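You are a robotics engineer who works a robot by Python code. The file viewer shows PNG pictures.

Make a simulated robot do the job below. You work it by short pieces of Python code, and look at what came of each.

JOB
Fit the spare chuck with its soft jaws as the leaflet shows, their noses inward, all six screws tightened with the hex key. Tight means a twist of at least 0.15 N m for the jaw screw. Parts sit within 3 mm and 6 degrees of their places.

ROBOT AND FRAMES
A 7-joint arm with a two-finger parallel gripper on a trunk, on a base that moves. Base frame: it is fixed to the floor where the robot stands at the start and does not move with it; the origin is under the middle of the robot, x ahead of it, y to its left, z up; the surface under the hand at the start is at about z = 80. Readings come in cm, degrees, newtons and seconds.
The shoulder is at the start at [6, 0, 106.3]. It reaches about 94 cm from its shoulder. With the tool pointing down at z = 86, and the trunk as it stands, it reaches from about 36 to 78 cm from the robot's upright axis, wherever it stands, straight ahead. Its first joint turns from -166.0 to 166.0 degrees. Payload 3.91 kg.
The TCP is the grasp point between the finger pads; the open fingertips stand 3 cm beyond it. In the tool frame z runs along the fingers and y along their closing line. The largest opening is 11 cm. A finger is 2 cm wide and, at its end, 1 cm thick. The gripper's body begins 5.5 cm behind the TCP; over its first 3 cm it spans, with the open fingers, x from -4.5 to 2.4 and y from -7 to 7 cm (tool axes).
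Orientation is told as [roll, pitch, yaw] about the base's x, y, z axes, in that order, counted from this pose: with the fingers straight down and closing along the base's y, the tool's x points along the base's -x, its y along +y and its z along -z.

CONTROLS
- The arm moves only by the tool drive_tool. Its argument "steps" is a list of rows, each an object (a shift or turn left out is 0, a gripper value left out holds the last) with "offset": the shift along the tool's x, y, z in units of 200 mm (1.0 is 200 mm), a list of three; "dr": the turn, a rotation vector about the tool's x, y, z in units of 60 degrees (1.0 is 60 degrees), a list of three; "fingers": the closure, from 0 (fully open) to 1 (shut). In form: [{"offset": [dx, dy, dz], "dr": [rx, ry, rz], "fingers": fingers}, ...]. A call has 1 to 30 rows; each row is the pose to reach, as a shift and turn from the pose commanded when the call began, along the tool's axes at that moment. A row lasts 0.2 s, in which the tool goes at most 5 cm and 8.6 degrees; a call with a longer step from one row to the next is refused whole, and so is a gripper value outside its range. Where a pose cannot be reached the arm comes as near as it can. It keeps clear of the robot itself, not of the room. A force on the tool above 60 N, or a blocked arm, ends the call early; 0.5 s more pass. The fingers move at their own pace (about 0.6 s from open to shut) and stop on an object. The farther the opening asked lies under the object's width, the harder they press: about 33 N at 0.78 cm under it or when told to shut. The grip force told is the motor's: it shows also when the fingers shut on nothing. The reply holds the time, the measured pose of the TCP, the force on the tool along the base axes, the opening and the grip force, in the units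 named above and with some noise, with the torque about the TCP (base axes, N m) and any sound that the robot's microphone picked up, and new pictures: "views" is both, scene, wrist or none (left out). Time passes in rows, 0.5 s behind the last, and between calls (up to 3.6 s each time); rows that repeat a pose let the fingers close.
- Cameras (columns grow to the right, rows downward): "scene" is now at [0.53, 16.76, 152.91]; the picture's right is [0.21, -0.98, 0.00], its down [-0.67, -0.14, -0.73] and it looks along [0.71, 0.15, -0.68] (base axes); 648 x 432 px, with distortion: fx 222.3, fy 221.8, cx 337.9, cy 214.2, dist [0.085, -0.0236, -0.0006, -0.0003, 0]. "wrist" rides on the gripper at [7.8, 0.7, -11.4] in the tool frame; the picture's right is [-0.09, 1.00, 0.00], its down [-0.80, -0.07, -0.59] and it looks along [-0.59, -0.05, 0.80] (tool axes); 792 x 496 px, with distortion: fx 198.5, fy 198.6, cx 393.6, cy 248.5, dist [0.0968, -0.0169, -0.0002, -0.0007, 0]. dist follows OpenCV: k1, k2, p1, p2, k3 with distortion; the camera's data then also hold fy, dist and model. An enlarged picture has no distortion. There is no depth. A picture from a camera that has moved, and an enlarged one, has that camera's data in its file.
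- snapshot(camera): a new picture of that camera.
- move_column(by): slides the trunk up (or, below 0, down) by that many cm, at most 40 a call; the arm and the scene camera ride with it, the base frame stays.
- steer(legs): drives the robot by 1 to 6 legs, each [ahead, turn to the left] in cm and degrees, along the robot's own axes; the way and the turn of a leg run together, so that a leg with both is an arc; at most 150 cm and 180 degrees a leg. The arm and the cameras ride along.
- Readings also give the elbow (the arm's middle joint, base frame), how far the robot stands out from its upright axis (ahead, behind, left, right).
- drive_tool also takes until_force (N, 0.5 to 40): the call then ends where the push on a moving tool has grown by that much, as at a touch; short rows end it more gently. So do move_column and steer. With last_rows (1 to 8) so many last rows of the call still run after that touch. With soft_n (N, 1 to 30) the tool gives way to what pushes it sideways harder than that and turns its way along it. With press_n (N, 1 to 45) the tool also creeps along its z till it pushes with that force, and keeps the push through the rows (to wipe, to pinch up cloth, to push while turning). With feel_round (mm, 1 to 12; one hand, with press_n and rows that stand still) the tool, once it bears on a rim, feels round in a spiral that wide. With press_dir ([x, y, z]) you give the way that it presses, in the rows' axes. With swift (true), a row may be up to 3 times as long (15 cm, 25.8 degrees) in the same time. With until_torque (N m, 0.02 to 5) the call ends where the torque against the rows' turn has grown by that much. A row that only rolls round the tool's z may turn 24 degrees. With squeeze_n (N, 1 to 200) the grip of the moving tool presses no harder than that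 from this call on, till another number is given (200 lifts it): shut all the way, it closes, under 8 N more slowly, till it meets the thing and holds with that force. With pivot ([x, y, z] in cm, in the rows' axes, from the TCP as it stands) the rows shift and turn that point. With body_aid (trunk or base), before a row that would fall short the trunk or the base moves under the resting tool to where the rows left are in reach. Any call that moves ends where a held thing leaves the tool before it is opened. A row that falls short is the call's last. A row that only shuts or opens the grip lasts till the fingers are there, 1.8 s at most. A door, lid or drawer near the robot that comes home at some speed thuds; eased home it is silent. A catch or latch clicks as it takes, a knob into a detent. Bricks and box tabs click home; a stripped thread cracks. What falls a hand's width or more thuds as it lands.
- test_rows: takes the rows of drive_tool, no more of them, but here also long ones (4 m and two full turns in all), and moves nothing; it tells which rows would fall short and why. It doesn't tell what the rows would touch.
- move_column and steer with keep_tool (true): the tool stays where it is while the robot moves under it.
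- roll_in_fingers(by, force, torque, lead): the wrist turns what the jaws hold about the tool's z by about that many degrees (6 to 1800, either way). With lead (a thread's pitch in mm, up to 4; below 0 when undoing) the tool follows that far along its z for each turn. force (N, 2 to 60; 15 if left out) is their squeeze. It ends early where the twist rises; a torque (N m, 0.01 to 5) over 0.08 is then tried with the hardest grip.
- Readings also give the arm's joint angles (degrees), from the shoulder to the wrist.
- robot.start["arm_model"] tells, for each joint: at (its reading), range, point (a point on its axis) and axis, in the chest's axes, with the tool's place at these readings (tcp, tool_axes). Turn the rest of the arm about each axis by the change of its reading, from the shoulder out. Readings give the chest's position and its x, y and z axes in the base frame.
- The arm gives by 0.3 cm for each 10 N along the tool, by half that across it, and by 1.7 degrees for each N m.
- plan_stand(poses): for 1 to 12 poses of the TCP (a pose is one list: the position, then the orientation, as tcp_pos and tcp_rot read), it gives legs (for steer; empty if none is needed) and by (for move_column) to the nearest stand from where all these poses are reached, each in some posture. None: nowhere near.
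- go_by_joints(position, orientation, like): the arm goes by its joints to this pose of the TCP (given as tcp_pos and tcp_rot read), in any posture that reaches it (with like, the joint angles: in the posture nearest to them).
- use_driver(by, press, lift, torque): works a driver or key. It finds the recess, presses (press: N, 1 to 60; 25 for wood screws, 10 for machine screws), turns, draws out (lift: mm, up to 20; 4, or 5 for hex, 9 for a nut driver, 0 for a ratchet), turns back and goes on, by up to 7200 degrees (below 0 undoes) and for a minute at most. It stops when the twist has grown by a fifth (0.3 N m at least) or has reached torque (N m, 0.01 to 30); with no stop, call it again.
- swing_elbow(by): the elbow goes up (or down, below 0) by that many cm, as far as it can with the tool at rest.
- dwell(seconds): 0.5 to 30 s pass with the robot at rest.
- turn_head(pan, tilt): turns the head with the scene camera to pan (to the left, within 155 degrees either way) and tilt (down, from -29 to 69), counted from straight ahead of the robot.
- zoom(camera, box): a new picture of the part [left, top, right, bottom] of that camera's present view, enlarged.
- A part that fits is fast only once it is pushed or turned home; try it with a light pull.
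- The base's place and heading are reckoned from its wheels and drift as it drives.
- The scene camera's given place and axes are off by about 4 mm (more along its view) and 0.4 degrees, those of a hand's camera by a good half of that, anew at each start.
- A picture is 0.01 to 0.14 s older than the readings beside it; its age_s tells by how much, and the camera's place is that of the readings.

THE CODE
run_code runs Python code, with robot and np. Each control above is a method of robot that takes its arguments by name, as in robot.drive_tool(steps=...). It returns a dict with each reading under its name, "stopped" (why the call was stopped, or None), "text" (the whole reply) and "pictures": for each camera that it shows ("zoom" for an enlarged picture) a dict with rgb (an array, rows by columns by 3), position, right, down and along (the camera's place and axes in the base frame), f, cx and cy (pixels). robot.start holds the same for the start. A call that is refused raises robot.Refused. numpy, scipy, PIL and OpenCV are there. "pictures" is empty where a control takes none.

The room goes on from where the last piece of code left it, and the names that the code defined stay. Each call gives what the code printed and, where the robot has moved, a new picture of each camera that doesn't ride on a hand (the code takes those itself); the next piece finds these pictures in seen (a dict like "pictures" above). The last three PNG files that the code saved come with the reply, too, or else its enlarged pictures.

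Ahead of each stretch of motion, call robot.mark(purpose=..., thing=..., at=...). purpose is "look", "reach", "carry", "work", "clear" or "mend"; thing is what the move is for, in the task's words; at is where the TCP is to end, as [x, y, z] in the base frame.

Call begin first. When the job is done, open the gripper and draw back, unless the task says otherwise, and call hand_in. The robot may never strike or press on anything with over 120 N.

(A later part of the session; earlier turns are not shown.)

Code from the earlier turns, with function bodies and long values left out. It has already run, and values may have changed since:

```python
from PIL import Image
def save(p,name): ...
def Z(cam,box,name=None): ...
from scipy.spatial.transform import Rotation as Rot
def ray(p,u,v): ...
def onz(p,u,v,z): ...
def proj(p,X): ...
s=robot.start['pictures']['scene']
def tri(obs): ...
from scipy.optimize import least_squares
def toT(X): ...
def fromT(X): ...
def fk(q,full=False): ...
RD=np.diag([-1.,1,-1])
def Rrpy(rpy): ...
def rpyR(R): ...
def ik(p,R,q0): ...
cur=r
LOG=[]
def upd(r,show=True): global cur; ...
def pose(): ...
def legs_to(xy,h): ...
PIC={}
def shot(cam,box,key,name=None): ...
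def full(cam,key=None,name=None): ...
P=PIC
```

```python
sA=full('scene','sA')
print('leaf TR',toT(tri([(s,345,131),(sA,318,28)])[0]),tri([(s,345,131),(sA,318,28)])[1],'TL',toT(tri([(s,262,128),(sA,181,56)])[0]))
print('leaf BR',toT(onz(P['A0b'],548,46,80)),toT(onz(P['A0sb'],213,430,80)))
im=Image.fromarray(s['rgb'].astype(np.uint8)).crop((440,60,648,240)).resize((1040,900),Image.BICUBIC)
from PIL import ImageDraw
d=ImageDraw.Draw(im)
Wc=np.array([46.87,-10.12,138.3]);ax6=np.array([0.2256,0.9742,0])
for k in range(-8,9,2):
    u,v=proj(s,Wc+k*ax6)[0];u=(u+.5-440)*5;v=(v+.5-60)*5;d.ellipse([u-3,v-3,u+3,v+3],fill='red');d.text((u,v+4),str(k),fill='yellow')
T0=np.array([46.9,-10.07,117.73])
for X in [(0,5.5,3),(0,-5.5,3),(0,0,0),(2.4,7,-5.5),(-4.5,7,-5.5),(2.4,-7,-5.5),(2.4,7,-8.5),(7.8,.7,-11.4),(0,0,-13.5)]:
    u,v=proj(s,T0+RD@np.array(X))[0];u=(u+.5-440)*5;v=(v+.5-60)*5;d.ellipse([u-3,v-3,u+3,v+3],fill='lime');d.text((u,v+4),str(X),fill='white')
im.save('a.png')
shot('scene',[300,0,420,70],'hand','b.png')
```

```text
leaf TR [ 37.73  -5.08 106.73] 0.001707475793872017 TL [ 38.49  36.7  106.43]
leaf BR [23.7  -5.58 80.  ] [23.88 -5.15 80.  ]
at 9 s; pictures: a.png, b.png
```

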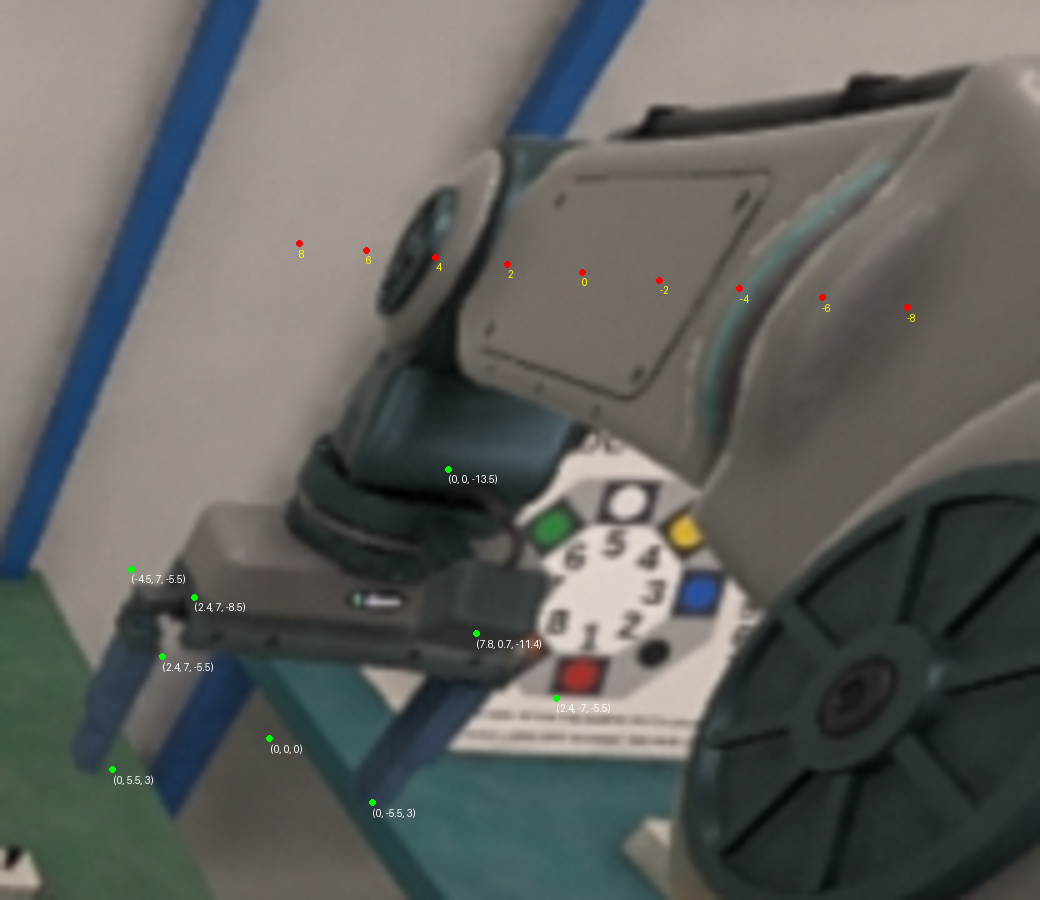

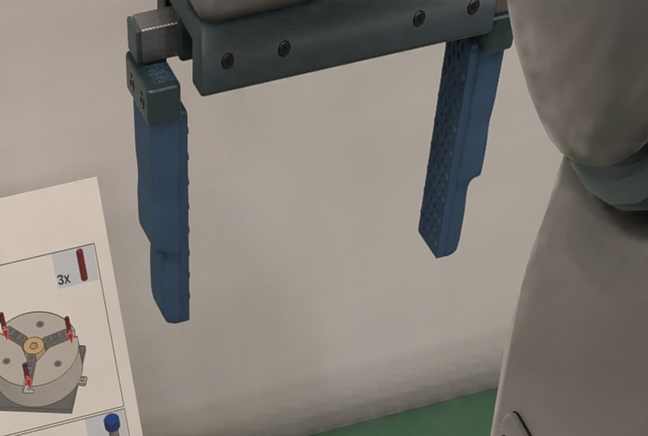

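```python
from scipy.spatial.transform import Slerp
def Ry(yaw): return Rrpy([0,0,yaw])
def g2f(g): return float(np.clip(1-g/11.0,0,1))
def mkrow(p0,R0,p,R,f=None):
    r={'offset':[float(x) for x in R0.T@(np.array(p)-p0)/20],'dr':[float(x) for x in np.degrees(Rot.from_matrix(R0.T@R).as_rotvec())/60]}
    if f is not None: r['fingers']=float(f)
    return r
def plan(wps,v=4.3,w=7.8,rad=4.0,acc=0.45,start=None):
    """wps: list of (p,R[,gap]); rounded corners, eased start and end; gives (p,R,gap) per row"""
    p0,R0=start if start is not None else pose()
    Ps=[p0]+[np.array(x[0],float) for x in wps];Rs=[R0]+[x[1] for x in wps]
    G=[None]+[(x[2] if len(x)>2 else None) for x in wps]
    n=len(wps);sl=Slerp(np.arange(n+1),Rot.from_matrix(np.array(Rs)))
    ln=[max(np.linalg.norm(Ps[i+1]-Ps[i]),1e-6) for i in range(n)]
    U=np.linspace(0,n,400*n+1)
    def lin(u):
        i=min(int(u),n-1);return Ps[i]+(u-i)*(Ps[i+1]-Ps[i])
    Q=np.array([lin(u) for u in U])
    for i in range(1,n):
        rr=min(rad,ln[i-1]*.5,ln[i]*.5);a=i-rr/ln[i-1];b=i+rr/ln[i];A,B=lin(a),lin(b)
        for k in np.where((U>a)&(U<b))[0]:
            t=0.5*(U[k]-a)/(i-a) if U[k]<=i else 0.5+0.5*(U[k]-i)/(b-i)
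            Q[k]=(1-t)**2*A+2*t*(1-t)*Ps[i]+t*t*B
    RR=sl(U);dth=np.degrees((RR[:-1].inv()*RR[1:]).magnitude())
    S=np.r_[0,np.cumsum(np.maximum(np.linalg.norm(np.diff(Q,axis=0),axis=1)/v,dth/w)+1e-9)]
    N=1
    while True:
        sp=np.minimum(1,acc*np.minimum(np.arange(1,N+1),np.arange(N,0,-1)*0.7))
        if sp.sum()>=S[-1]: break
        N+=1
    ss=np.cumsum(sp)/sp.sum()*S[-1];out=[]
    for x in ss:
        u=float(np.clip(np.interp(x,S,U),0,n));i=min(int(np.ceil(u-1e-9)),n)
        gs=[g for g in G[:i+1] if g is not None]
        out.append((np.array([np.interp(u,U,Q[:,j]) for j in range(3)]),sl([u]).as_matrix()[0],gs[-1] if gs else None))
    return out
def run(tr,show=True,**kw):
    while tr:
        ch,tr=tr[:30],tr[30:];p0,R0=pose()
        rows=[mkrow(p0,R0,p,R,None if g is None else g2f(g)) for p,R,g in ch]
        r=upd(robot.drive_tool(steps=rows,**kw),show)
        if r['stopped']: break
    return r
def go(wps,v=4.3,w=7.8,rad=4.0,**kw): return run(plan(wps,v,w,rad),**kw)
def test(wps,**k):
    tr=plan(wps,**k);p0,R0=pose();idx=np.unique(np.linspace(0,len(tr)-1,min(30,len(tr))).round().astype(int))
    print(len(tr),'rows:',robot.test_rows(steps=[mkrow(p0,R0,*tr[i][:2]) for i in idx])['text'])
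def mark(pu,th,at): robot.mark(purpose=pu,thing=th,at=[round(float(x),2) for x in at])
wps=[(fromT([22,-15,112]),Ry(80),8.5),([107,26,103],Ry(98)),([107,26,94.5],Ry(98))]
test(wps)
```

```text
17 rows: every row is in reach
at 9 s; pictures: scene
```

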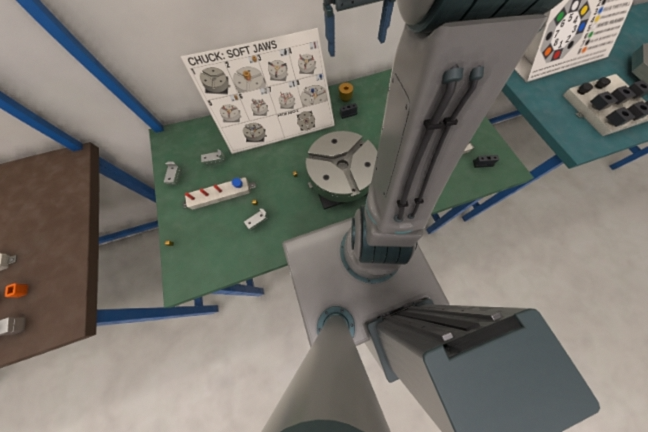

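```python
mark('reach','the brass bush',[107,26,88])
go(wps)
def around(cam,X,half,key,name=None,asp=None):
    f=full(cam);u,v=proj(f,X)[0];H,W=f['rgb'].shape[:2];hv=half*H/W
    u=np.clip(u,half,W-half);v=np.clip(v,hv,H-hv)
    return shot(cam,[u-half,v-hv,u+half,v+hv],key,name)
full('wrist','A1','w.png')
around('wrist',[104,26,85],100,'A1b','a.png')
print(cur['elbow'])
```

```text
t 13.0 pos [106.95, 26.02, 94.45] rot [-0.1, 0.1, 97.8] F [0.6, 0.3, -0.6] T [0.0, 0.0, -0.05] gap 8.5 gf 0.0 q [21.7, 65.2, 16.9, 45.6, -16.3, 70.8, -98.8] chz 110.29 STOP: None
  >> joints allow a turn about the tool's z of: [290.0, -80.0]
[72.63, 27.81, 122.99]
at 13 s; pictures: scene, w.png, a.png
```

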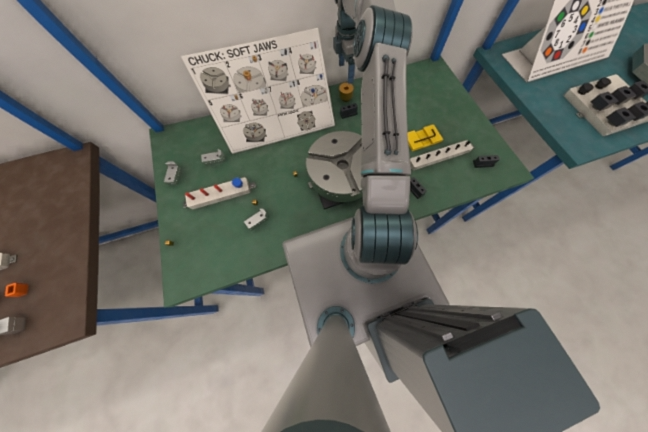

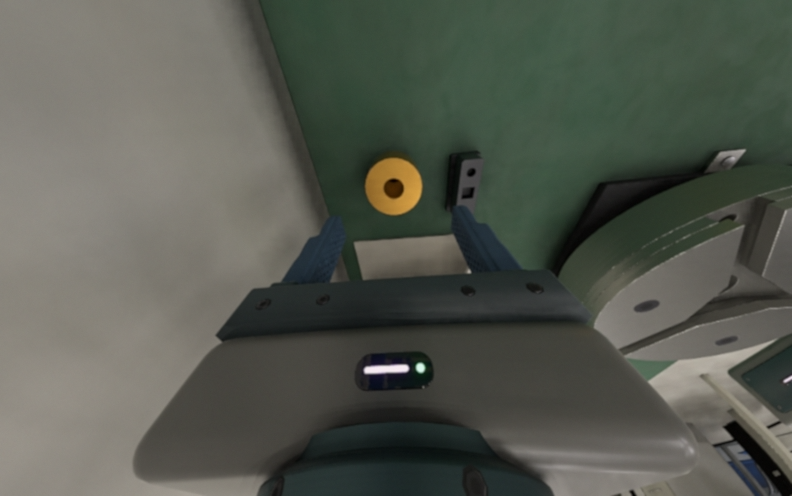

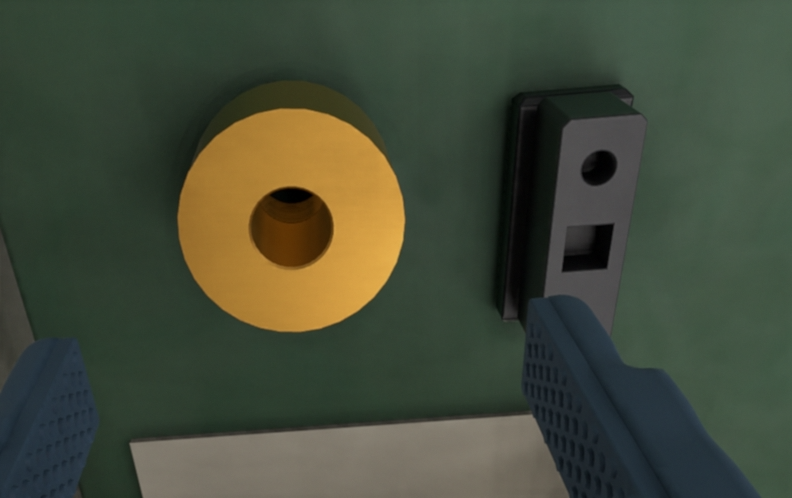

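```python
shot('wrist',[660,170,792,255],'A1m','a.png')
shot('wrist',[590,185,792,365],'A1c','b.png')
shot('wrist',[355,140,495,228],'A1b2','c.png')
```

```text
at 13 s; pictures: a.png, b.png, c.png
```

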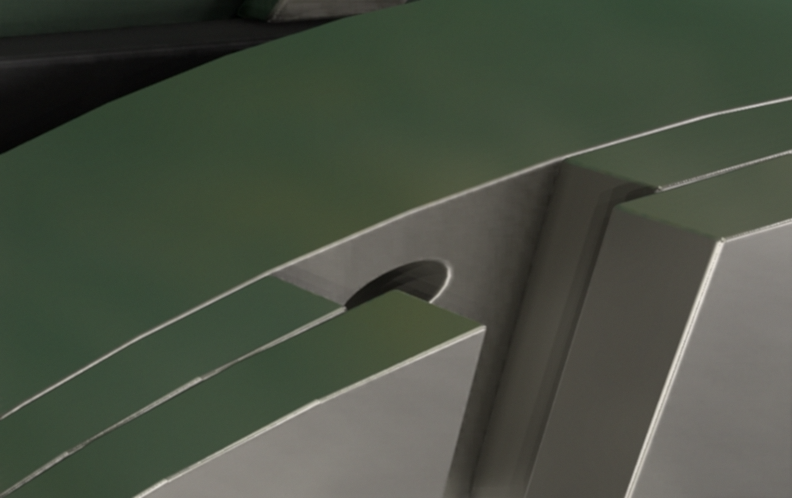

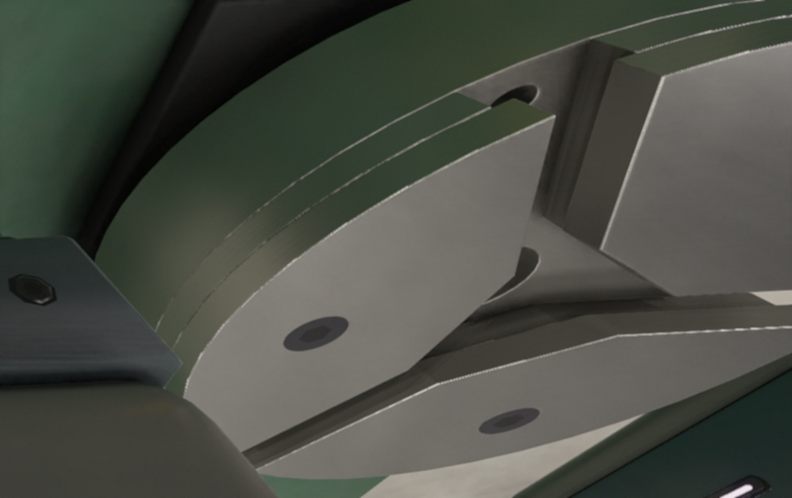

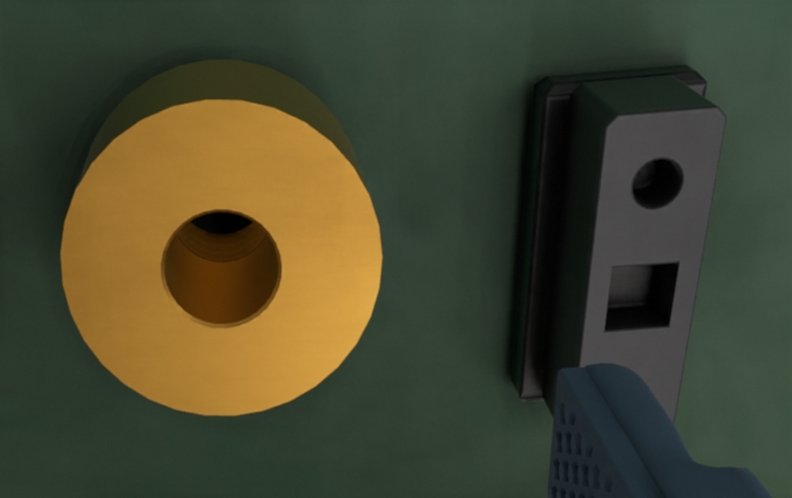

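```python
from scipy.ndimage import map_coordinates, gaussian_filter
PR={}   # parameters
SG={}   # priors name:(mean,sigma)
def par(n,v,sg=None):
    PR[n]=float(v)
    if sg is not None: SG[n]=(float(v),sg)
for c,(st,sr) in {'wrist':(.2,.25),'scene':(.5,.4)}.items():
    for a in 'xyz': par(c+'_t'+a,0,st);par(c+'_r'+a,0,sr)
def cor(p,Q=None):
    Q=Q or PR;c=p['cam'];Rc=np.array([p['right'],p['down'],p['along']],float).T
    U,_,Vt=np.linalg.svd(Rc);Rc=U@Vt
    dt=np.array([Q[c+'_t'+a] for a in 'xyz']);dr=np.array([Q[c+'_r'+a] for a in 'xyz'])
    vw=p.get('view')
    if vw is not None and vw+'_tx' in Q:
        dt=dt+np.array([Q[vw+'_t'+a] for a in 'xyz']);dr=dr+np.array([Q[vw+'_r'+a] for a in 'xyz'])
    R=Rc@Rot.from_rotvec(np.radians(dr)).as_matrix()
    q=dict(p);q['position']=np.array(p['position'])+Rc@dt;q['right'],q['down'],q['along']=R.T
    return q
def K(k): return cor(PIC[k])
def addview(vw,keys,st=.03,sr=.05):
    for k in keys: PIC[k]['view']=vw
    for a in 'xyz': par(vw+'_t'+a,0,st);par(vw+'_r'+a,0,sr)
def loc(x,y,th,pts):
    pts=np.atleast_2d(np.array(pts,float));c,s_=np.cos(np.radians(th)),np.sin(np.radians(th))
    return np.stack([x+c*pts[:,0]-s_*pts[:,1],y+s_*pts[:,0]+c*pts[:,1],pts[:,2]],1)
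def circ(x,y,z,r,a0=0,a1=360,n=36):
    a=np.radians(np.linspace(a0,a1,n));return np.stack([x+r*np.cos(a),y+r*np.sin(a),np.full(n,z)],1)
def seg(a,b,t0=.1,t1=.9,n=12):
    t=np.linspace(t0,t1,n)[:,None];return np.array(a)*(1-t)+np.array(b)*t
SL={'F':180,'L':60,'R':-60};BO={'B':0,'L':120,'R':-120}
def ch(Q,ang,pts,S='A'): return loc(Q['cx'+S],Q['cy'+S],Q['th'+S]+ang,pts)
def mouth(Q,k,side,lvl,S='A'):
    h={'t':Q['hw'],'m':Q['hw'],'M':Q['hW'],'f':Q['hW']}[lvl];z={'t':Q['zt'],'m':Q['zm'],'M':Q['zm'],'f':Q['zf']}[lvl]
    return ch(Q,SL[k],[[np.sqrt(Q['R']**2-h*h),side*h,z]],S)
def inner(Q,k,side,S='A'): return ch(Q,SL[k],[[Q['ri'],side*Q['hw'],Q['zt']]],S)
def bolt(Q,k,S='A'): return ch(Q,BO[k],[[Q['rb'],0,Q['zt']]],S)
def pinh(Q,k,S='A'): return ch(Q,SL[k],[[Q['rp'],0,Q['zf']]],S)
for n,v in dict(cxA=70.2,cyA=36,thA=8,zt=89.6,zm=88.4,zf=87.4,R=12.5,hw=1.2,hW=1.6,ri=4.6,rb=8.5,rbh=1,rp=11.2,rph=.6,rbore=2.05).items(): par(n,v,3)
PTS=[]  # (key,fn,(u,v),sigma)
EDG=[]  # dict(key,fn,pol,sig)
def pt(key,fn,uv,sg=1.0): PTS.append((key,fn,np.array(uv,float),sg))
def edge(key,fn,pol=0,sg=0.7,sr=5): 
    e=dict(key=key,fn=fn,pol=pol,sig=sg,sr=sr);EDG.append(e);return e
def gray(p):
    if 'g' not in p: p['g']=[gaussian_filter(np.sqrt(p['rgb'][...,i].astype(float)+8)*16,0.8) for i in range(3)]
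    return p['g']
def findedge(e,sr=None):
    p=PIC[e['key']];uv=proj(cor(p),e['fn'](PR));t=np.gradient(uv,axis=0);t/=np.linalg.norm(t,axis=1)[:,None]+1e-9
    nn=np.stack([t[:,1],-t[:,0]],1);sr=sr or e['sr'];d=np.arange(-sr,sr+.01,.25);g=gray(p);H,W=g[0].shape
    prof=0
    out=[]
    for G in g:
        a=0
        for o in (-1.5,0,1.5):
            X=uv[:,None,:]+d[None,:,None]*nn[:,None,:]+o*t[:,None,:];a=a+map_coordinates(G,[X[...,1],X[...,0]],order=3,mode='nearest',prefilter=False)/3
        out.append(np.gradient(a,.25,axis=1))
    out=np.array(out);m=np.sqrt((out**2).mean(0)) if e['pol']==0 else e['pol']*out.mean(0)
    k=m.argmax(1);ok=(k>0)&(k<len(d)-1)&(uv[:,0]>sr)&(uv[:,0]<W-1-sr)&(uv[:,1]>sr)&(uv[:,1]<H-1-sr)&(m.max(1)>0.8)
    kk=np.clip(k,1,len(d)-2);i=np.arange(len(k));y0,y1,y2=m[i,kk-1],m[i,kk],m[i,kk+1]
    off=d[kk]+.25*np.clip(.5*(y0-y2)/(y0-2*y1+y2-1e-9),-1,1)
    e['tg']=uv+off[:,None]*nn;e['n']=nn;e['ok']=ok
def resid(Q,pts,edg):
    cs={};out=[]
    def c(k):
        if k not in cs: cs[k]=cor(PIC[k],Q)
        return cs[k]
    for k,fn,uv,sg in pts: out.append((proj(c(k),fn(Q))[0]-uv)/sg)
    for e in edg:
        out.append((((proj(c(e['key']),e['fn'](Q))-e['tg'])*e['n']).sum(1)/e['sig'])[e['ok']]*min(1,np.sqrt(8/max(1,e['ok'].sum()))))
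    return out
def fit(names=None,pts=None,edg=None,it=1,sr=None,show=True,find=True):
    pts=PTS if pts is None else pts;edg=EDG if edg is None else edg;names=list(names or PR.keys())
    for j in range(it):
        for e in edg:
            if find or 'tg' not in e: findedge(e,sr if j==0 else None)
        def f(x):
            Q=dict(PR);Q.update(zip(names,x));r=np.concatenate(resid(Q,pts,edg));r=np.sign(r)*np.sqrt(2*2*(np.sqrt(1+r*r/2)-1))
            return np.r_[r,[(Q[n]-SG[n][0])/SG[n][1] for n in names if n in SG]]
        o=least_squares(f,[PR[n] for n in names],method='lm' if len(f([PR[n] for n in names]))>=len(names) else 'trf',diff_step=None,x_scale=1.0,max_nfev=60*len(names));PR.update(zip(names,map(float,o.x)))
    sd=np.sqrt(np.diag(np.linalg.pinv(o.jac.T@o.jac)))
    if show:
        r=np.concatenate(resid(PR,pts,edg));print('rms',round(float(np.sqrt((r**2).mean())),2),'n',len(r))
        print('  '.join(f'{n}={PR[n]:.3f}±{d:.3f}' for n,d in zip(names,sd) if not n.startswith('v_')))
def overlay(key,name,extra=(),sc=1.5,pts=None,edg=None):
    p=PIC[key];im=Image.fromarray(np.clip(255*(p['rgb']/255.)**0.7,0,255).astype(np.uint8));im=im.resize((int(im.width*sc),int(im.height*sc)),Image.BICUBIC);d=ImageDraw.Draw(im);c=cor(p)
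    T=lambda uv:(uv+.5)*sc-.5
    for k,fn,uv,sg in (PTS if pts is None else pts):
        if k==key:
            u,v=T(uv);d.ellipse([u-3,v-3,u+3,v+3],outline='cyan');u,v=T(proj(c,fn(PR))[0]);d.ellipse([u-1,v-1,u+1,v+1],fill='red')
    for e in (EDG if edg is None else edg):
        if e['key']==key:
            for u,v in T(proj(c,e['fn'](PR))): d.ellipse([u-1,v-1,u+1,v+1],fill='red')
    for X in extra:
        uv=T(proj(c,X))
        if len(uv)>1: d.line([tuple(x) for x in uv],fill='magenta',width=1)
        else: u,v=uv[0];d.ellipse([u-2,v-2,u+2,v+2],fill='magenta')
    im.save(name)
addview('v_A0',['A0c','A0c2','A0b','A0hex']);addview('v_A1',['A1','A1b','A1b2','A1m','A1c'])
B_=lambda k:(lambda Q:bolt(Q,k));M_=lambda k,sd,l:(lambda Q:mouth(Q,k,sd,l));I_=lambda k,sd:(lambda Q:inner(Q,k,sd));H_=lambda k:(lambda Q:pinh(Q,k))
for key,L in {'A0c':[(B_('R'),(197.5,42)),(B_('B'),(381,379)),(M_('R',-1,'t'),(139,323)),(M_('R',1,'t'),(170,370)),(M_('L',-1,'t'),(598,330)),(M_('L',1,'t'),(634,276)),(I_('R',-1),(290,197)),(I_('R',1),(317,250)),(I_('L',-1),(446,237)),(I_('L',1),(478,179)),(I_('F',-1),(414,30)),(I_('F',1),(354,35)),(H_('R'),(187,316.5)),(H_('L'),(569.5,280))],
 'A0c2':[(B_('R'),(157,234.5)),(B_('L'),(616.5,183))],
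 'A0sc':[(B_('B'),(280,85.5)),(B_('L'),(237.5,268)),(B_('R'),(449,202.5)),(M_('L',-1,'t'),(145,143)),(M_('L',1,'t'),(136,170)),(M_('R',1,'t'),(423,59)),(M_('R',-1,'t'),(450,78)),(M_('F',-1,'t'),(372,348)),(M_('F',1,'t'),(409,334)),(H_('F'),(378,333.5)),(I_('L',-1),(269,159)),(I_('R',1),(346,136))],
 'A1m':[(M_('R',1,'t'),(485,328)),(M_('R',-1,'t'),(721,241)),(M_('R',1,'m'),(398,290)),(M_('R',-1,'m'),(615,206)),(M_('R',1,'M'),(345,309)),(M_('R',-1,'M'),(659,189)),(M_('R',1,'f'),(273,273)),(M_('R',-1,'f'),(565,159))],
 'A1c':[(B_('B'),(316,333.5)),(B_('L'),(509,421)),(I_('R',-1),(602,248)),(I_('F',-1),(620,336)),(I_('L',1),(438,384))]}.items():
    for fn,uv in L: pt(key,fn,uv,1.0 if key!='A1m' else 1.5)
for n,v in dict(bx=107,by=26,bz=86.2,br=2.85,bri=1).items(): par(n,v,3)
BT=lambda Q:np.array([[Q['bx'],Q['by'],Q['bz']]])
pt('A0b',BT,(342.5,385));pt('A0sb',BT,(315,114.5));pt('A1b2',BT,(221.5,267.5),1.5)
for n,v in dict(m1x=99.5,m1y=26.8,m1t=97,mz=83.2,md=2.2).items(): par(n,v,5)
MH=lambda m,sg:(lambda Q:loc(Q[m+'x'],Q[m+'y'],Q[m+'t'],[[sg*Q['md'],0,Q['mz']]]))
pt('A0b',MH('m1',-1),(306,195));pt('A0b',MH('m1',1),(417.5,187.5));pt('A0sb',MH('m1',-1),(382.5,263));pt('A0sb',MH('m1',1),(294,286.5));pt('A1b2',MH('m1',-1),(657.5,183));pt('A1b2',MH('m1',0),(642.5,297),1.5)
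fit()
for (k,fn,uv,sg),r_ in zip(PTS,resid(PR,PTS,[])):
    if np.abs(r_).max()>1.5: print(k,uv,r_)
```

```text
rms 0.9 n 100
wrist_tx=-0.260±0.095  wrist_rx=0.243±0.099  wrist_ty=-0.010±0.146  wrist_ry=-0.184±0.127  wrist_tz=0.044±0.165  wrist_rz=0.105±0.162  scene_tx=0.456±0.285  scene_rx=0.034±0.157  scene_ty=-0.031±0.229  scene_ry=0.227±0.178  scene_tz=-0.252±0.286  scene_rz=0.231±0.199  cxA=70.334±0.100  cyA=35.265±0.102  thA=7.546±0.186  zt=89.901±0.210  zm=88.808±0.211  zf=87.776±0.213  R=12.459±0.036  hw=1.181±0.008  hW=1.664±0.011  ri=3.977±0.017  rb=8.505±0.024  rbh=1.000±3.000  rp=10.634±0.041  rph=0.600±3.000  rbore=2.050±3.000  bx=107.321±0.082  by=25.483±0.087  bz=85.321±0.250  br=2.850±3.000  bri=1.000±3.000  m1x=98.943±0.076  m1y=26.220±0.079  m1t=97.341±0.570  mz=83.778±0.237  md=2.203±0.019
A0c [478. 179.] [-0.53 -1.96]
A0c [414.  30.] [ 0.09 -2.17]
A0sc [145. 143.] [-0.71 -1.87]
A0sc [372. 348.] [ 1.06 -1.62]
A0sc [269. 159.] [-2.09  0.89]
A1m [398. 290.] [-3.46 -0.41]
A1m [345. 309.] [ 2.9  -0.39]
A1m [273. 273.] [-0.85  1.68]
A1c [316.  333.5] [-1.99 -0.3 ]
A1c [602. 248.] [-0.79  1.61]
A1c [438. 384.] [ 2.44 -0.4 ]
at 13 s; pictures: none, as the robot has not moved
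```

```python
for n,v in dict(bz2=82.0,tz=80.3,brs=2.0,ml=3.5,mw=1.1,mW=1.55,mf=0.9).items(): par(n,v,2)
PR['br']=2.8
def bc(z,r,a0=0,a1=360,n=36): return lambda Q:circ(Q['bx'],Q['by'],Q[z],Q[r],a0,a1,n)
for k in ['A1b2','A0b']: edge(k,bc('bz','br'),sr=6)
edge('A0sb',bc('bz','br'),sr=6)
def chc(fn,r,a0=0,a1=360,n=24): return lambda Q:(lambda c:circ(c[0],c[1],c[2],Q[r],a0,a1,n))(fn(Q)[0])
for key,ks in {'A0c':'RB','A0c2':'RL','A0sc':'BLR','A1c':'BL'}.items():
    for k in ks: edge(key,chc(B_(k),'rbh'),sr=4)
CB=lambda S='A':(lambda Q:np.array([[Q['cx'+S],Q['cy'+S],Q['zf']]]))
for key in ['A0c','A0c2','A0sc']: edge(key,chc(CB(),'rbore'),sr=4)
for key,k in [('A0c','R'),('A0c','L'),('A0sc','F')]: edge(key,chc(H_(k),'rph'),sr=3)
def ms(m,a,b,t0=.1,t1=.9): return lambda Q:loc(Q[m+'x'],Q[m+'y'],Q[m+'t'],seg(a(Q),b(Q),t0,t1))
def mwire(m,Q=None):
    Q=Q or PR;o=[]
    for w_,z in ((Q['mw'],Q['mz']),(Q['mW'],Q['tz']+Q['mf']),(Q['mW'],Q['tz'])):
        l=Q['ml'];o.append(loc(Q[m+'x'],Q[m+'y'],Q[m+'t'],[[l,w_,z],[l,-w_,z],[-l,-w_,z],[-l,w_,z],[l,w_,z]]))
    return o
fit(it=2)
ex=[bc('bz2','br')(PR),bc('tz','brs')(PR)]+mwire('m1')
overlay('A0sb','a.png',ex,2);overlay('A1b2','b.png',ex);overlay('A0b','c.png',ex)
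```

```text
rms 0.52 n 568
wrist_tx=-0.289±0.089  wrist_rx=0.185±0.067  wrist_ty=-0.036±0.133  wrist_ry=-0.158±0.115  wrist_tz=0.015±0.159  wrist_rz=0.163±0.150  scene_tx=0.534±0.248  scene_rx=0.100±0.090  scene_ty=0.024±0.169  scene_ry=0.189±0.130  scene_tz=-0.213±0.226  scene_rz=0.238±0.178  cxA=70.351±0.072  cyA=35.258±0.093  thA=7.493±0.178  zt=89.975±0.198  zm=88.846±0.199  zf=87.783±0.200  R=12.454±0.031  hw=1.179±0.008  hW=1.672±0.012  ri=3.969±0.016  rb=8.495±0.016  rbh=1.086±0.004  rp=10.641±0.022  rph=0.643±0.007  rbore=2.049±0.007  bx=107.348±0.074  by=25.478±0.074  bz=85.427±0.208  br=2.905±0.011  bri=1.000±3.000  m1x=98.963±0.069  m1y=26.203±0.066  m1t=97.279±0.561  mz=83.818±0.208  md=2.206±0.018  bz2=82.000±2.000  tz=80.300±2.000  brs=2.000±2.000  ml=3.500±2.000  mw=1.100±2.000  mW=1.550±2.000  mf=0.900±2.000
at 13 s; pictures: a.png, b.png, c.png
```

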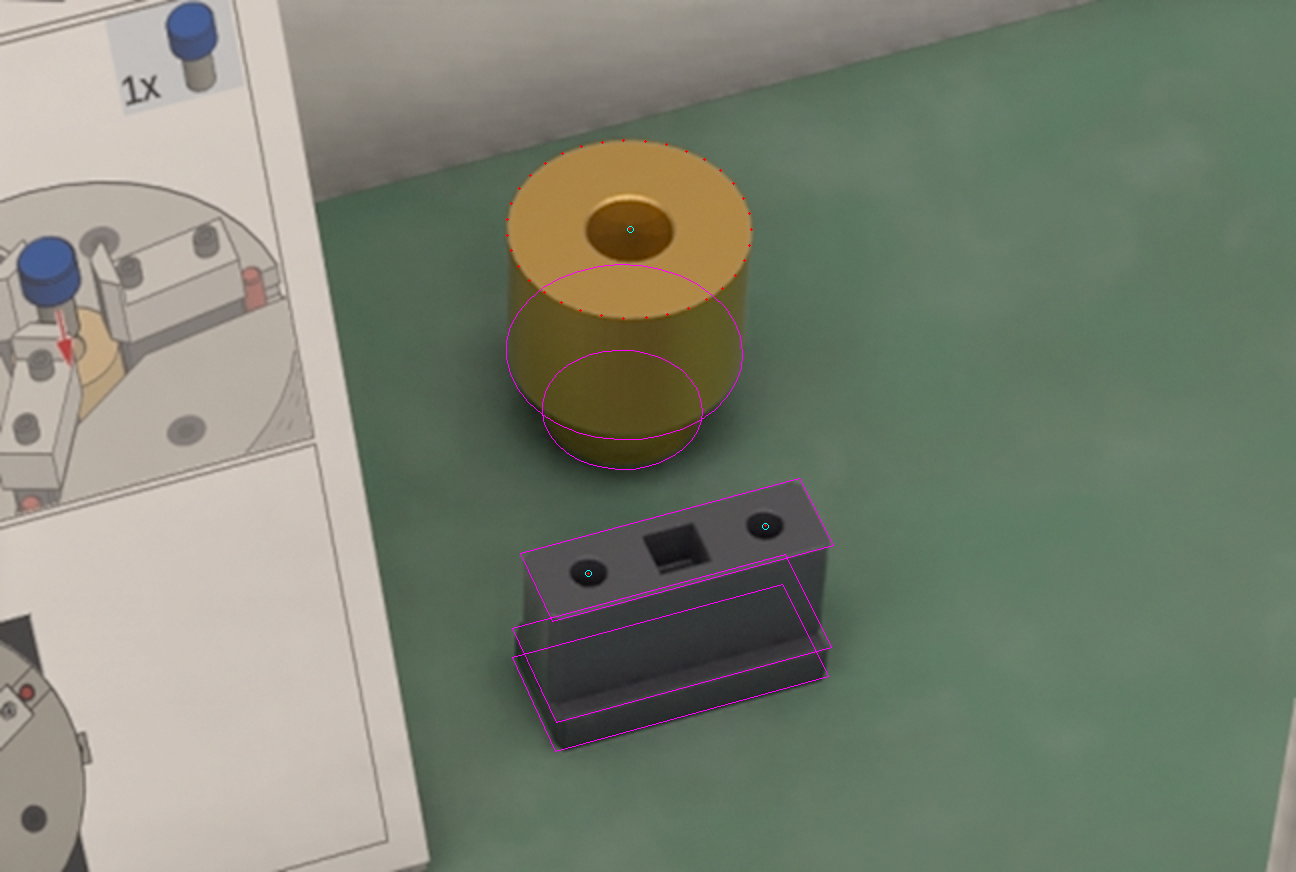

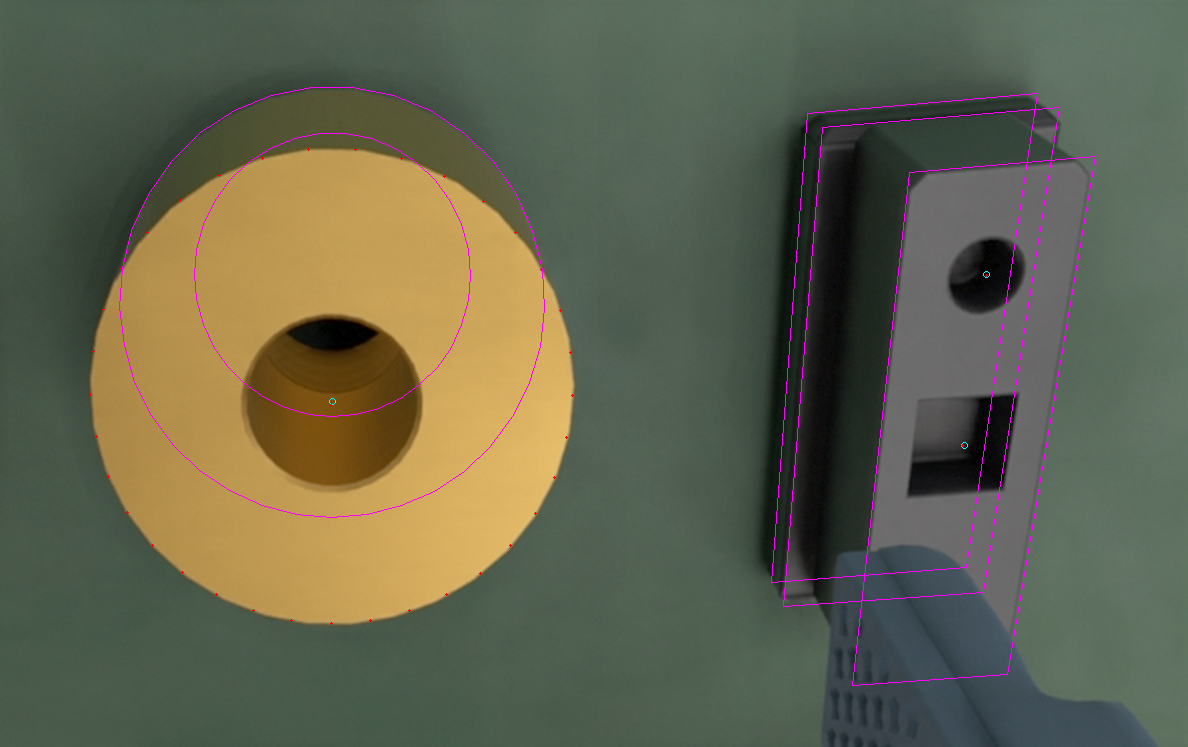

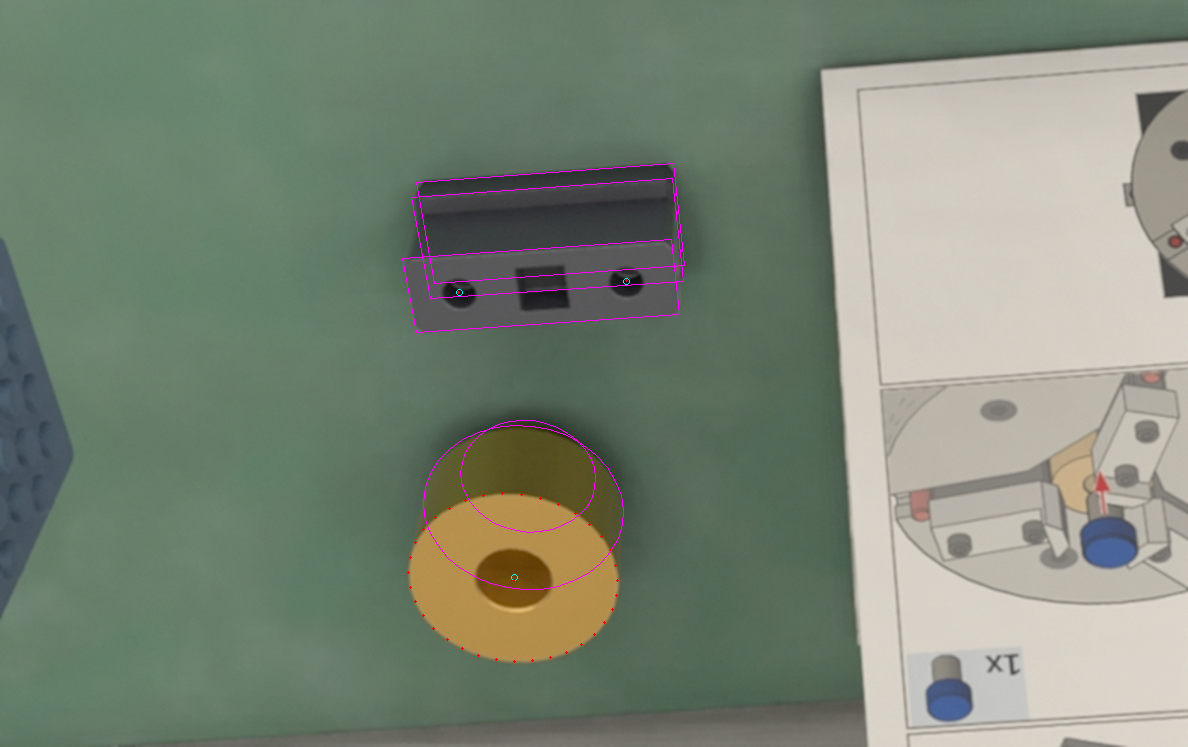

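```python
def grasp(wps,gap=0.0,v=3.0,hold=1,rad=2.0,**kw):
    tr=plan(wps,v=v,rad=rad);p,R,g=tr[-1]
    return run(tr+[(p,R,g)]*hold+[(p,R,gap)],**kw)
pg=[PR['bx'],PR['by'],87.45]
mark('reach','the brass bush',pg)
grasp([([pg[0],pg[1],91],Ry(98),7.6),(pg,Ry(98))])
around('wrist',[pg[0],pg[1],85.4],75,'A2b','a.png')
```

```text
t 15.9 pos [107.35, 25.57, 87.3] rot [0.2, 0.0, 98.5] F [-1.3, 0.8, -1.9] T [0.02, -0.04, 0.0] gap 5.6 gf 32.6 q [21.5, 72.1, 16.2, 43.1, -16.9, 66.6, -99.8] chz 110.28 STOP: None
  >> mean force: [-1.04, 0.13, 0.17] | joints allow a turn about the tool's z of: [290.0, -80.0]
at 16 s; pictures: scene, a.png
```

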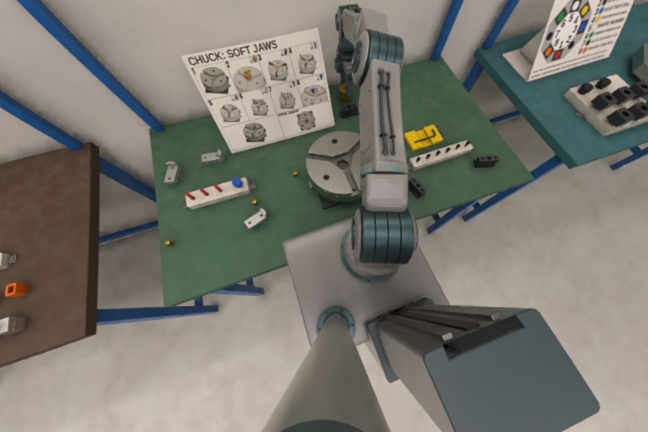

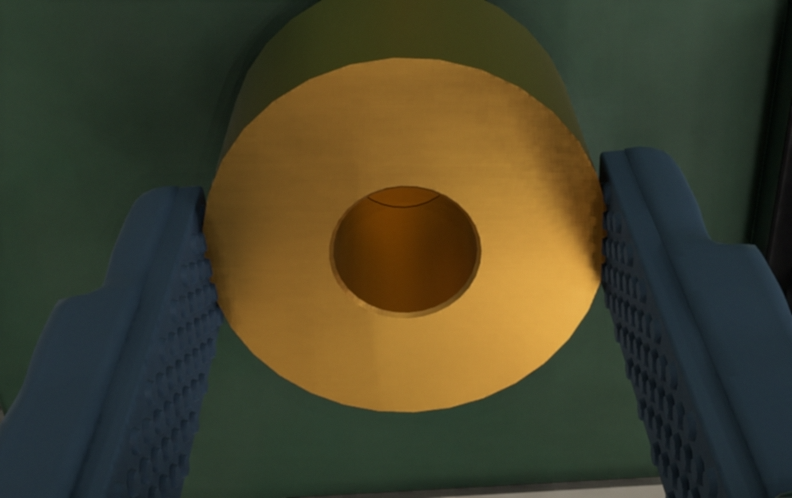

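```python
Ms=[]
for k in ['A0c','A1b','A2b']:
    p=PIC[k];tp,tR=p['tcp'];Rc=np.array([p['right'],p['down'],p['along']]).T
    Ms.append((tR.T@(p['position']-tp),tR.T@Rc));print(k,np.round(Ms[-1][0],3).tolist(),np.round(Rot.from_matrix(Ms[-1][1]).as_rotvec(degrees=True),3).tolist())
MT=np.mean([m[0] for m in Ms],0);MR=Rot.from_matrix([m[1] for m in Ms]).mean().as_matrix()
def toolof(key,Q=None):
    # tool pose of a wrist picture (with that view's own small correction)
    Q=Q or PR;p=PIC[key];Rc=np.array([p['right'],p['down'],p['along']],float).T;U,_,Vt=np.linalg.svd(Rc);Rc=U@Vt;pos=np.array(p['position'],float)
    vw=p.get('view')
    if vw and vw+'_tx' in Q:
        pos=pos+Rc@np.array([Q[vw+'_t'+a] for a in 'xyz']);Rc=Rc@Rot.from_rotvec(np.radians([Q[vw+'_r'+a] for a in 'xyz'])).as_matrix()
    R=Rc@MR.T;return pos-R@MT,R
def intool(key,fn):
    def g(Q):
        p,R=toolof(key,Q);return p+np.atleast_2d(fn(Q))@R.T
    return g
addview('v_A2',['A2b'])
par('hbx',0,1);par('hby',0,0.01);par('hbz',1.9,1)
edge('A2b',intool('A2b',lambda Q:circ(Q['hbx'],Q['hby'],Q['hbz'],Q['br'],-60,60,14)),sr=12)
edge('A2b',intool('A2b',lambda Q:circ(Q['hbx'],Q['hby'],Q['hbz'],Q['br'],125,235,14)),sr=12)
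pt('A2b',intool('A2b',lambda Q:[[Q['hbx'],Q['hby'],Q['hbz']]]),(405.5,250),2)
fit(['hbx','hbz','wrist_tx'],pts=PTS[-1:],edg=[])
PR['hbz']=1.9;fit(['hbx'],pts=PTS[-1:],edg=[])
for e in EDG[-2:]: e['sr']=6
fit(it=2)
fing=lambda g:[np.array([[1,s_*g/2,-2],[1,s_*g/2,3],[-1,s_*g/2,3],[-1,s_*g/2,-2]]) for s_ in (1,-1)]+[np.array([[1,s_*g/2,3],[1,s_*(g/2+1),3],[1,s_*(g/2+1),0]]) for s_ in (1,-1)]
overlay('A2b','a.png',[intool('A2b',lambda Q,f=f:f)(PR) for f in fing(5.6)])
overlay('A1b','b.png',[intool('A1b',lambda Q,f=f:f)(PR) for f in fing(8.5)])
```

```text
A0c [7.569, 0.586, -11.351] [-27.641, -30.06, 91.384]
A1b [7.82, 0.655, -11.368] [-27.685, -30.153, 91.357]
A2b [7.823, 0.603, -11.508] [-27.561, -30.255, 91.528]
rms 0.08 n 2
hbx=0.026±0.497  hbz=2.046±0.856  wrist_tx=-0.150±0.041
rms 0.2 n 2
hbx=0.110±0.033
rms 0.52 n 598
wrist_tx=-0.109±0.023  wrist_rx=0.210±0.065  wrist_ty=-0.045±0.131  wrist_ry=-0.312±0.087  wrist_tz=0.005±0.156  wrist_rz=0.359±0.117  scene_tx=0.230±0.201  scene_rx=0.087±0.089  scene_ty=0.030±0.166  scene_ry=0.266±0.125  scene_tz=-0.190±0.224  scene_rz=0.489±0.133  cxA=70.310±0.069  cyA=35.395±0.067  thA=7.234±0.128  zt=90.006±0.194  zm=88.880±0.195  zf=87.818±0.196  R=12.439±0.030  hw=1.178±0.008  hW=1.669±0.012  ri=3.965±0.016  rb=8.486±0.015  rbh=1.085±0.004  rp=10.629±0.021  rph=0.642±0.007  rbore=2.047±0.007  bx=107.211±0.036  by=25.459±0.072  bz=85.464±0.204  br=2.901±0.010  bri=1.000±3.000  m1x=98.842±0.039  m1y=26.221±0.065  m1t=97.019±0.548  mz=83.857±0.203  md=2.203±0.018  bz2=82.000±2.000  tz=80.300±2.000  brs=2.000±2.000  ml=3.500±2.000  mw=1.100±2.000  mW=1.550±2.000  mf=0.900±2.000  hbx=0.044±0.070  hby=-0.003±0.010  hbz=1.920±0.190
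at 16 s; pictures: a.png, b.png
```

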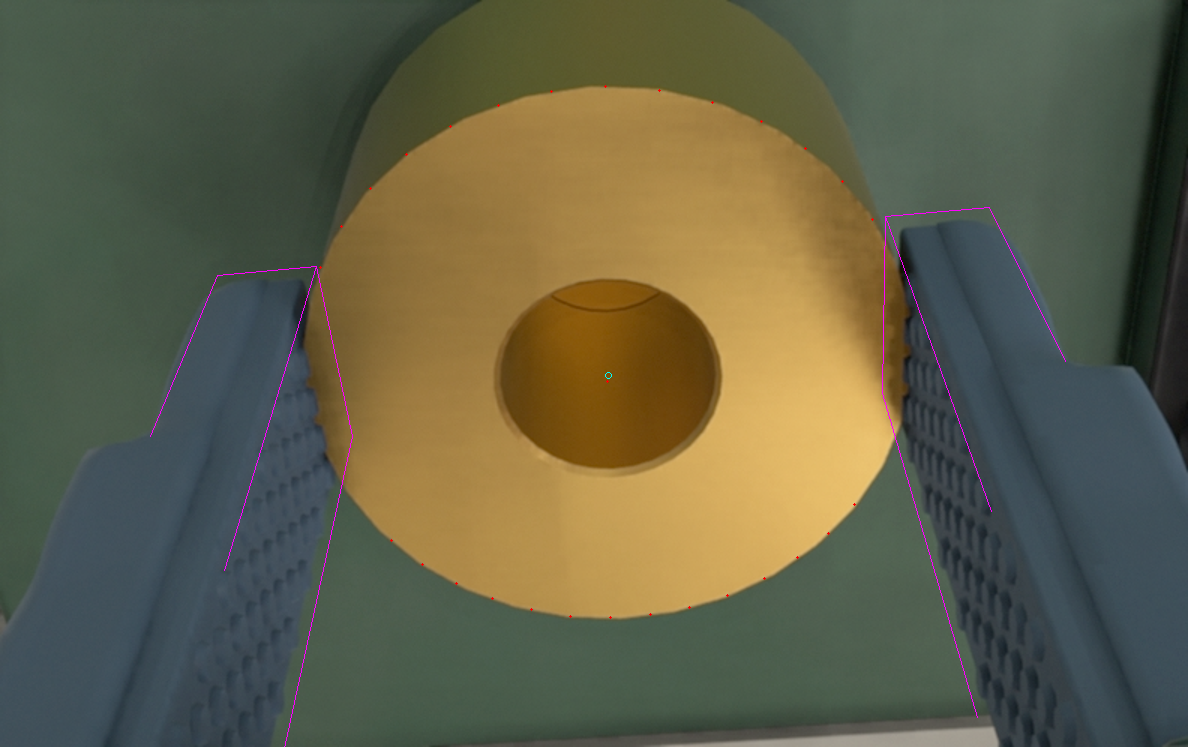

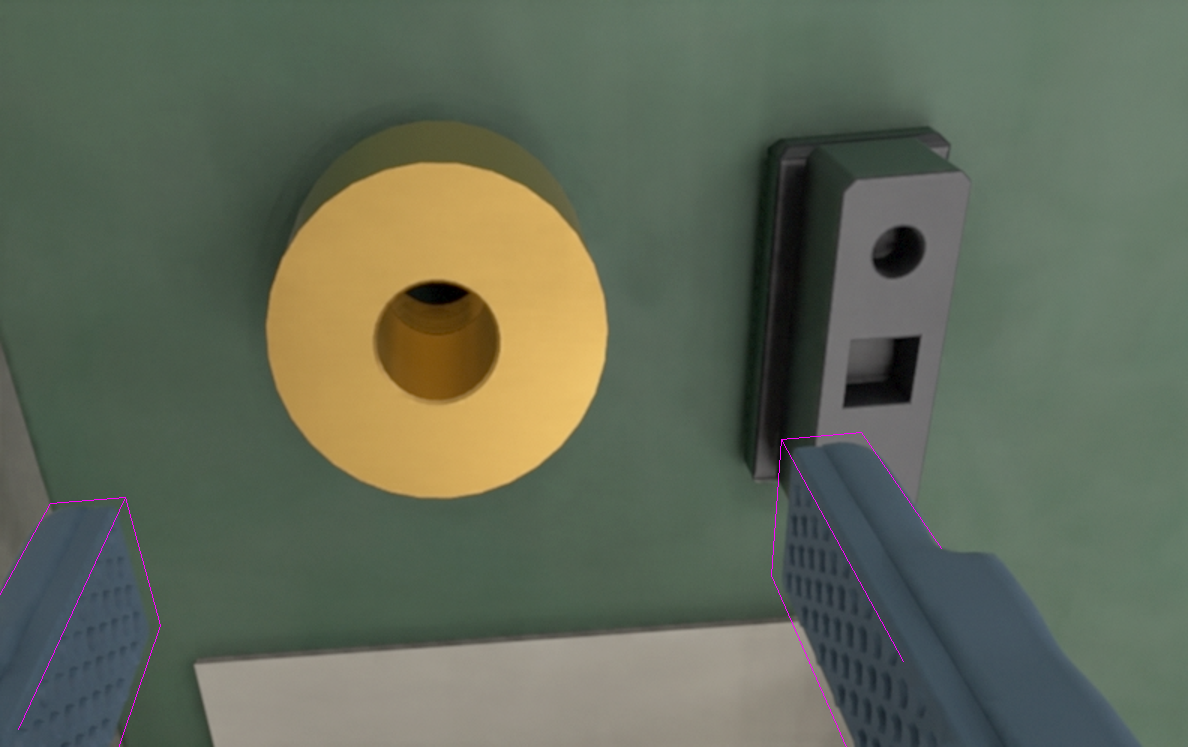

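```python
def mount_of(p,rd):
    tp=np.array(rd['tcp_pos']);tR=Rrpy(rd['tcp_rot']);Rc=np.array([p['right'],p['down'],p['along']]).T
    return np.round(tR.T@(p['position']-tp),2).tolist(),np.round(Rot.from_matrix(tR.T@Rc).as_rotvec(degrees=True),2).tolist()
print(list(robot.snapshot(camera='wrist').keys()))
mark('carry','the brass bush',[70.31,35.4,93.2])
r=go([([107.0,25.4,97],Ry(98)),(fromT([14,-14,100.5]),Ry(98)),([70.31,35.4,100],Ry(98)),([70.31,35.4,98.2],Ry(98))],v=3.8,rad=5,views='wrist')
p=r['pictures']['wrist'];print(mount_of(p,r),p['position'])
p=full('wrist','A3','w.png');print(mount_of(p,r),p['position'])
```

```text
['stopped', 'text', 'taken', 'pictures']
t 19.4 pos [70.35, 35.43, 98.33] rot [-0.2, -0.4, 97.9] F [0.7, -0.7, -8.4] T [-0.04, -0.02, -0.02] gap 5.57 gf 31.3 q [30.0, 12.6, 24.0, 137.0, -9.1, 31.6, -88.6] chz 110.29 STOP: None
  >> joints allow a turn about the tool's z of: [340.0, -140.0]
([7.74, 0.62, -11.35], [-27.61, -30.08, 91.47]) [ 70.77  27.59 109.62]
([7.74, 0.62, -11.35], [-27.61, -30.08, 91.47]) [ 70.77  27.59 109.62]
at 19 s; pictures: scene, w.png
```

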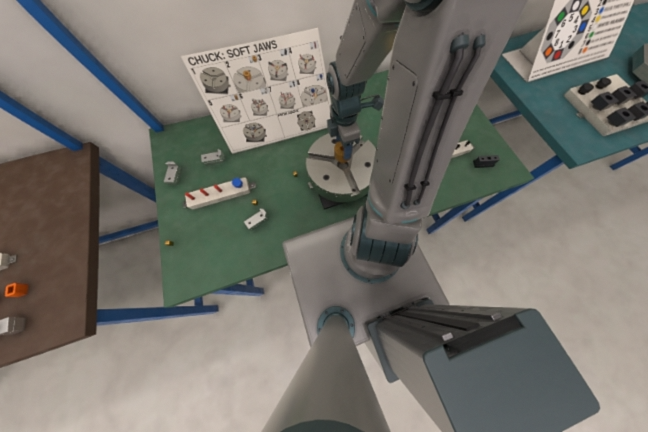

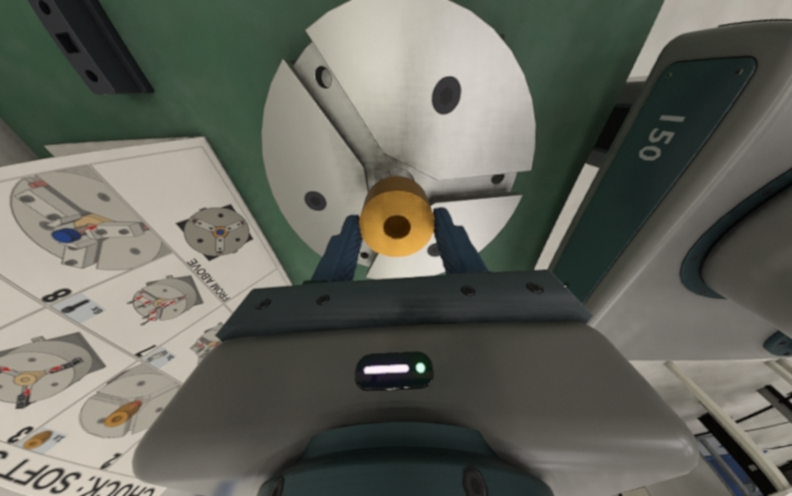

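```python
MT=np.array([7.76,0.66,-11.39])
# commanded chain
Mr=[(np.array(l['tcp_pos']),Rrpy(l['tcp_rot'])) for l in LOG[1:]]
Tg=[(np.array([107,26,94.5]),Ry(98)),(np.array(pg),Ry(98)),(np.array([70.31,35.4,98.2]),Ry(98))]
def rawtool(p):
    Rc=np.array([p['right'],p['down'],p['along']],float).T;U,_,Vt=np.linalg.svd(Rc);R=U@Vt@MR.T;return np.array(p['position'])-R@MT,R
C=rawtool(PIC['A0c'])
for (mp,mR),(tp,tR),k in zip(Mr,Tg,['A1b','A2b','A3']):
    C=(C[0]+C[1]@mR.T@(tp-mp),C[1]@mR.T@tR);c=rawtool(PIC[k]);print(k,'cmd',C[0],rpyR(C[1]),'cam',c[0],rpyR(c[1]),'diff',c[0]-C[0],rpyR(c[1])-rpyR(C[1]))
ax=np.array(cur['chest axes']);cp=np.array(cur['chest position'])
for uv in [(648,75),(556,272),(760,25),(590,318)]:
    o,d=ray(K('A3'),*uv);o2=ax@(o-cp);d2=ax@d;X=o2+d2*(16.6-o2[0])/d2[0];print(uv,X,X[2]+cp[2])
shot('wrist',[255,20,545,200],'A3a','a.png');shot('wrist',[285,140,545,290],'A3b','b.png');shot('scene',[300,125,380,200],'A3s','c.png')
addview('v_A3',['A3','A3a','A3b'])
```

```text
A1b cmd [107.17  26.02  94.42] [ 0.05 -0.05 98.07] cam [106.95  25.97  94.43] [-0.09  0.06 97.87] diff [-0.22 -0.06  0.01] [-0.13  0.11 -0.2 ]
A2b cmd [107.55  25.5   87.42] [ 0.15 -0.15 98.27] cam [107.45  25.52  87.42] [ 0.14 -0.01 98.37] diff [-0.1   0.02 -0.  ] [-0.01  0.14  0.1 ]
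A3 cmd [70.54 35.45 98.33] [-0.05 -0.15 97.77] cam [70.38 35.44 98.28] [-0.15 -0.34 97.88] diff [-0.16 -0.01 -0.05] [-0.1  -0.19  0.11]
(648, 75) [ 16.6  -10.57 -24.68] 85.61158470680033
(556, 272) [ 16.6   11.01 -23.17] 87.11885089065032
(760, 25) [ 16.6  -12.72 -18.94] 91.34724753935922
(590, 318) [ 16.6   12.26 -16.49] 93.79699051429134
at 19 s; pictures: a.png, b.png, c.png
```

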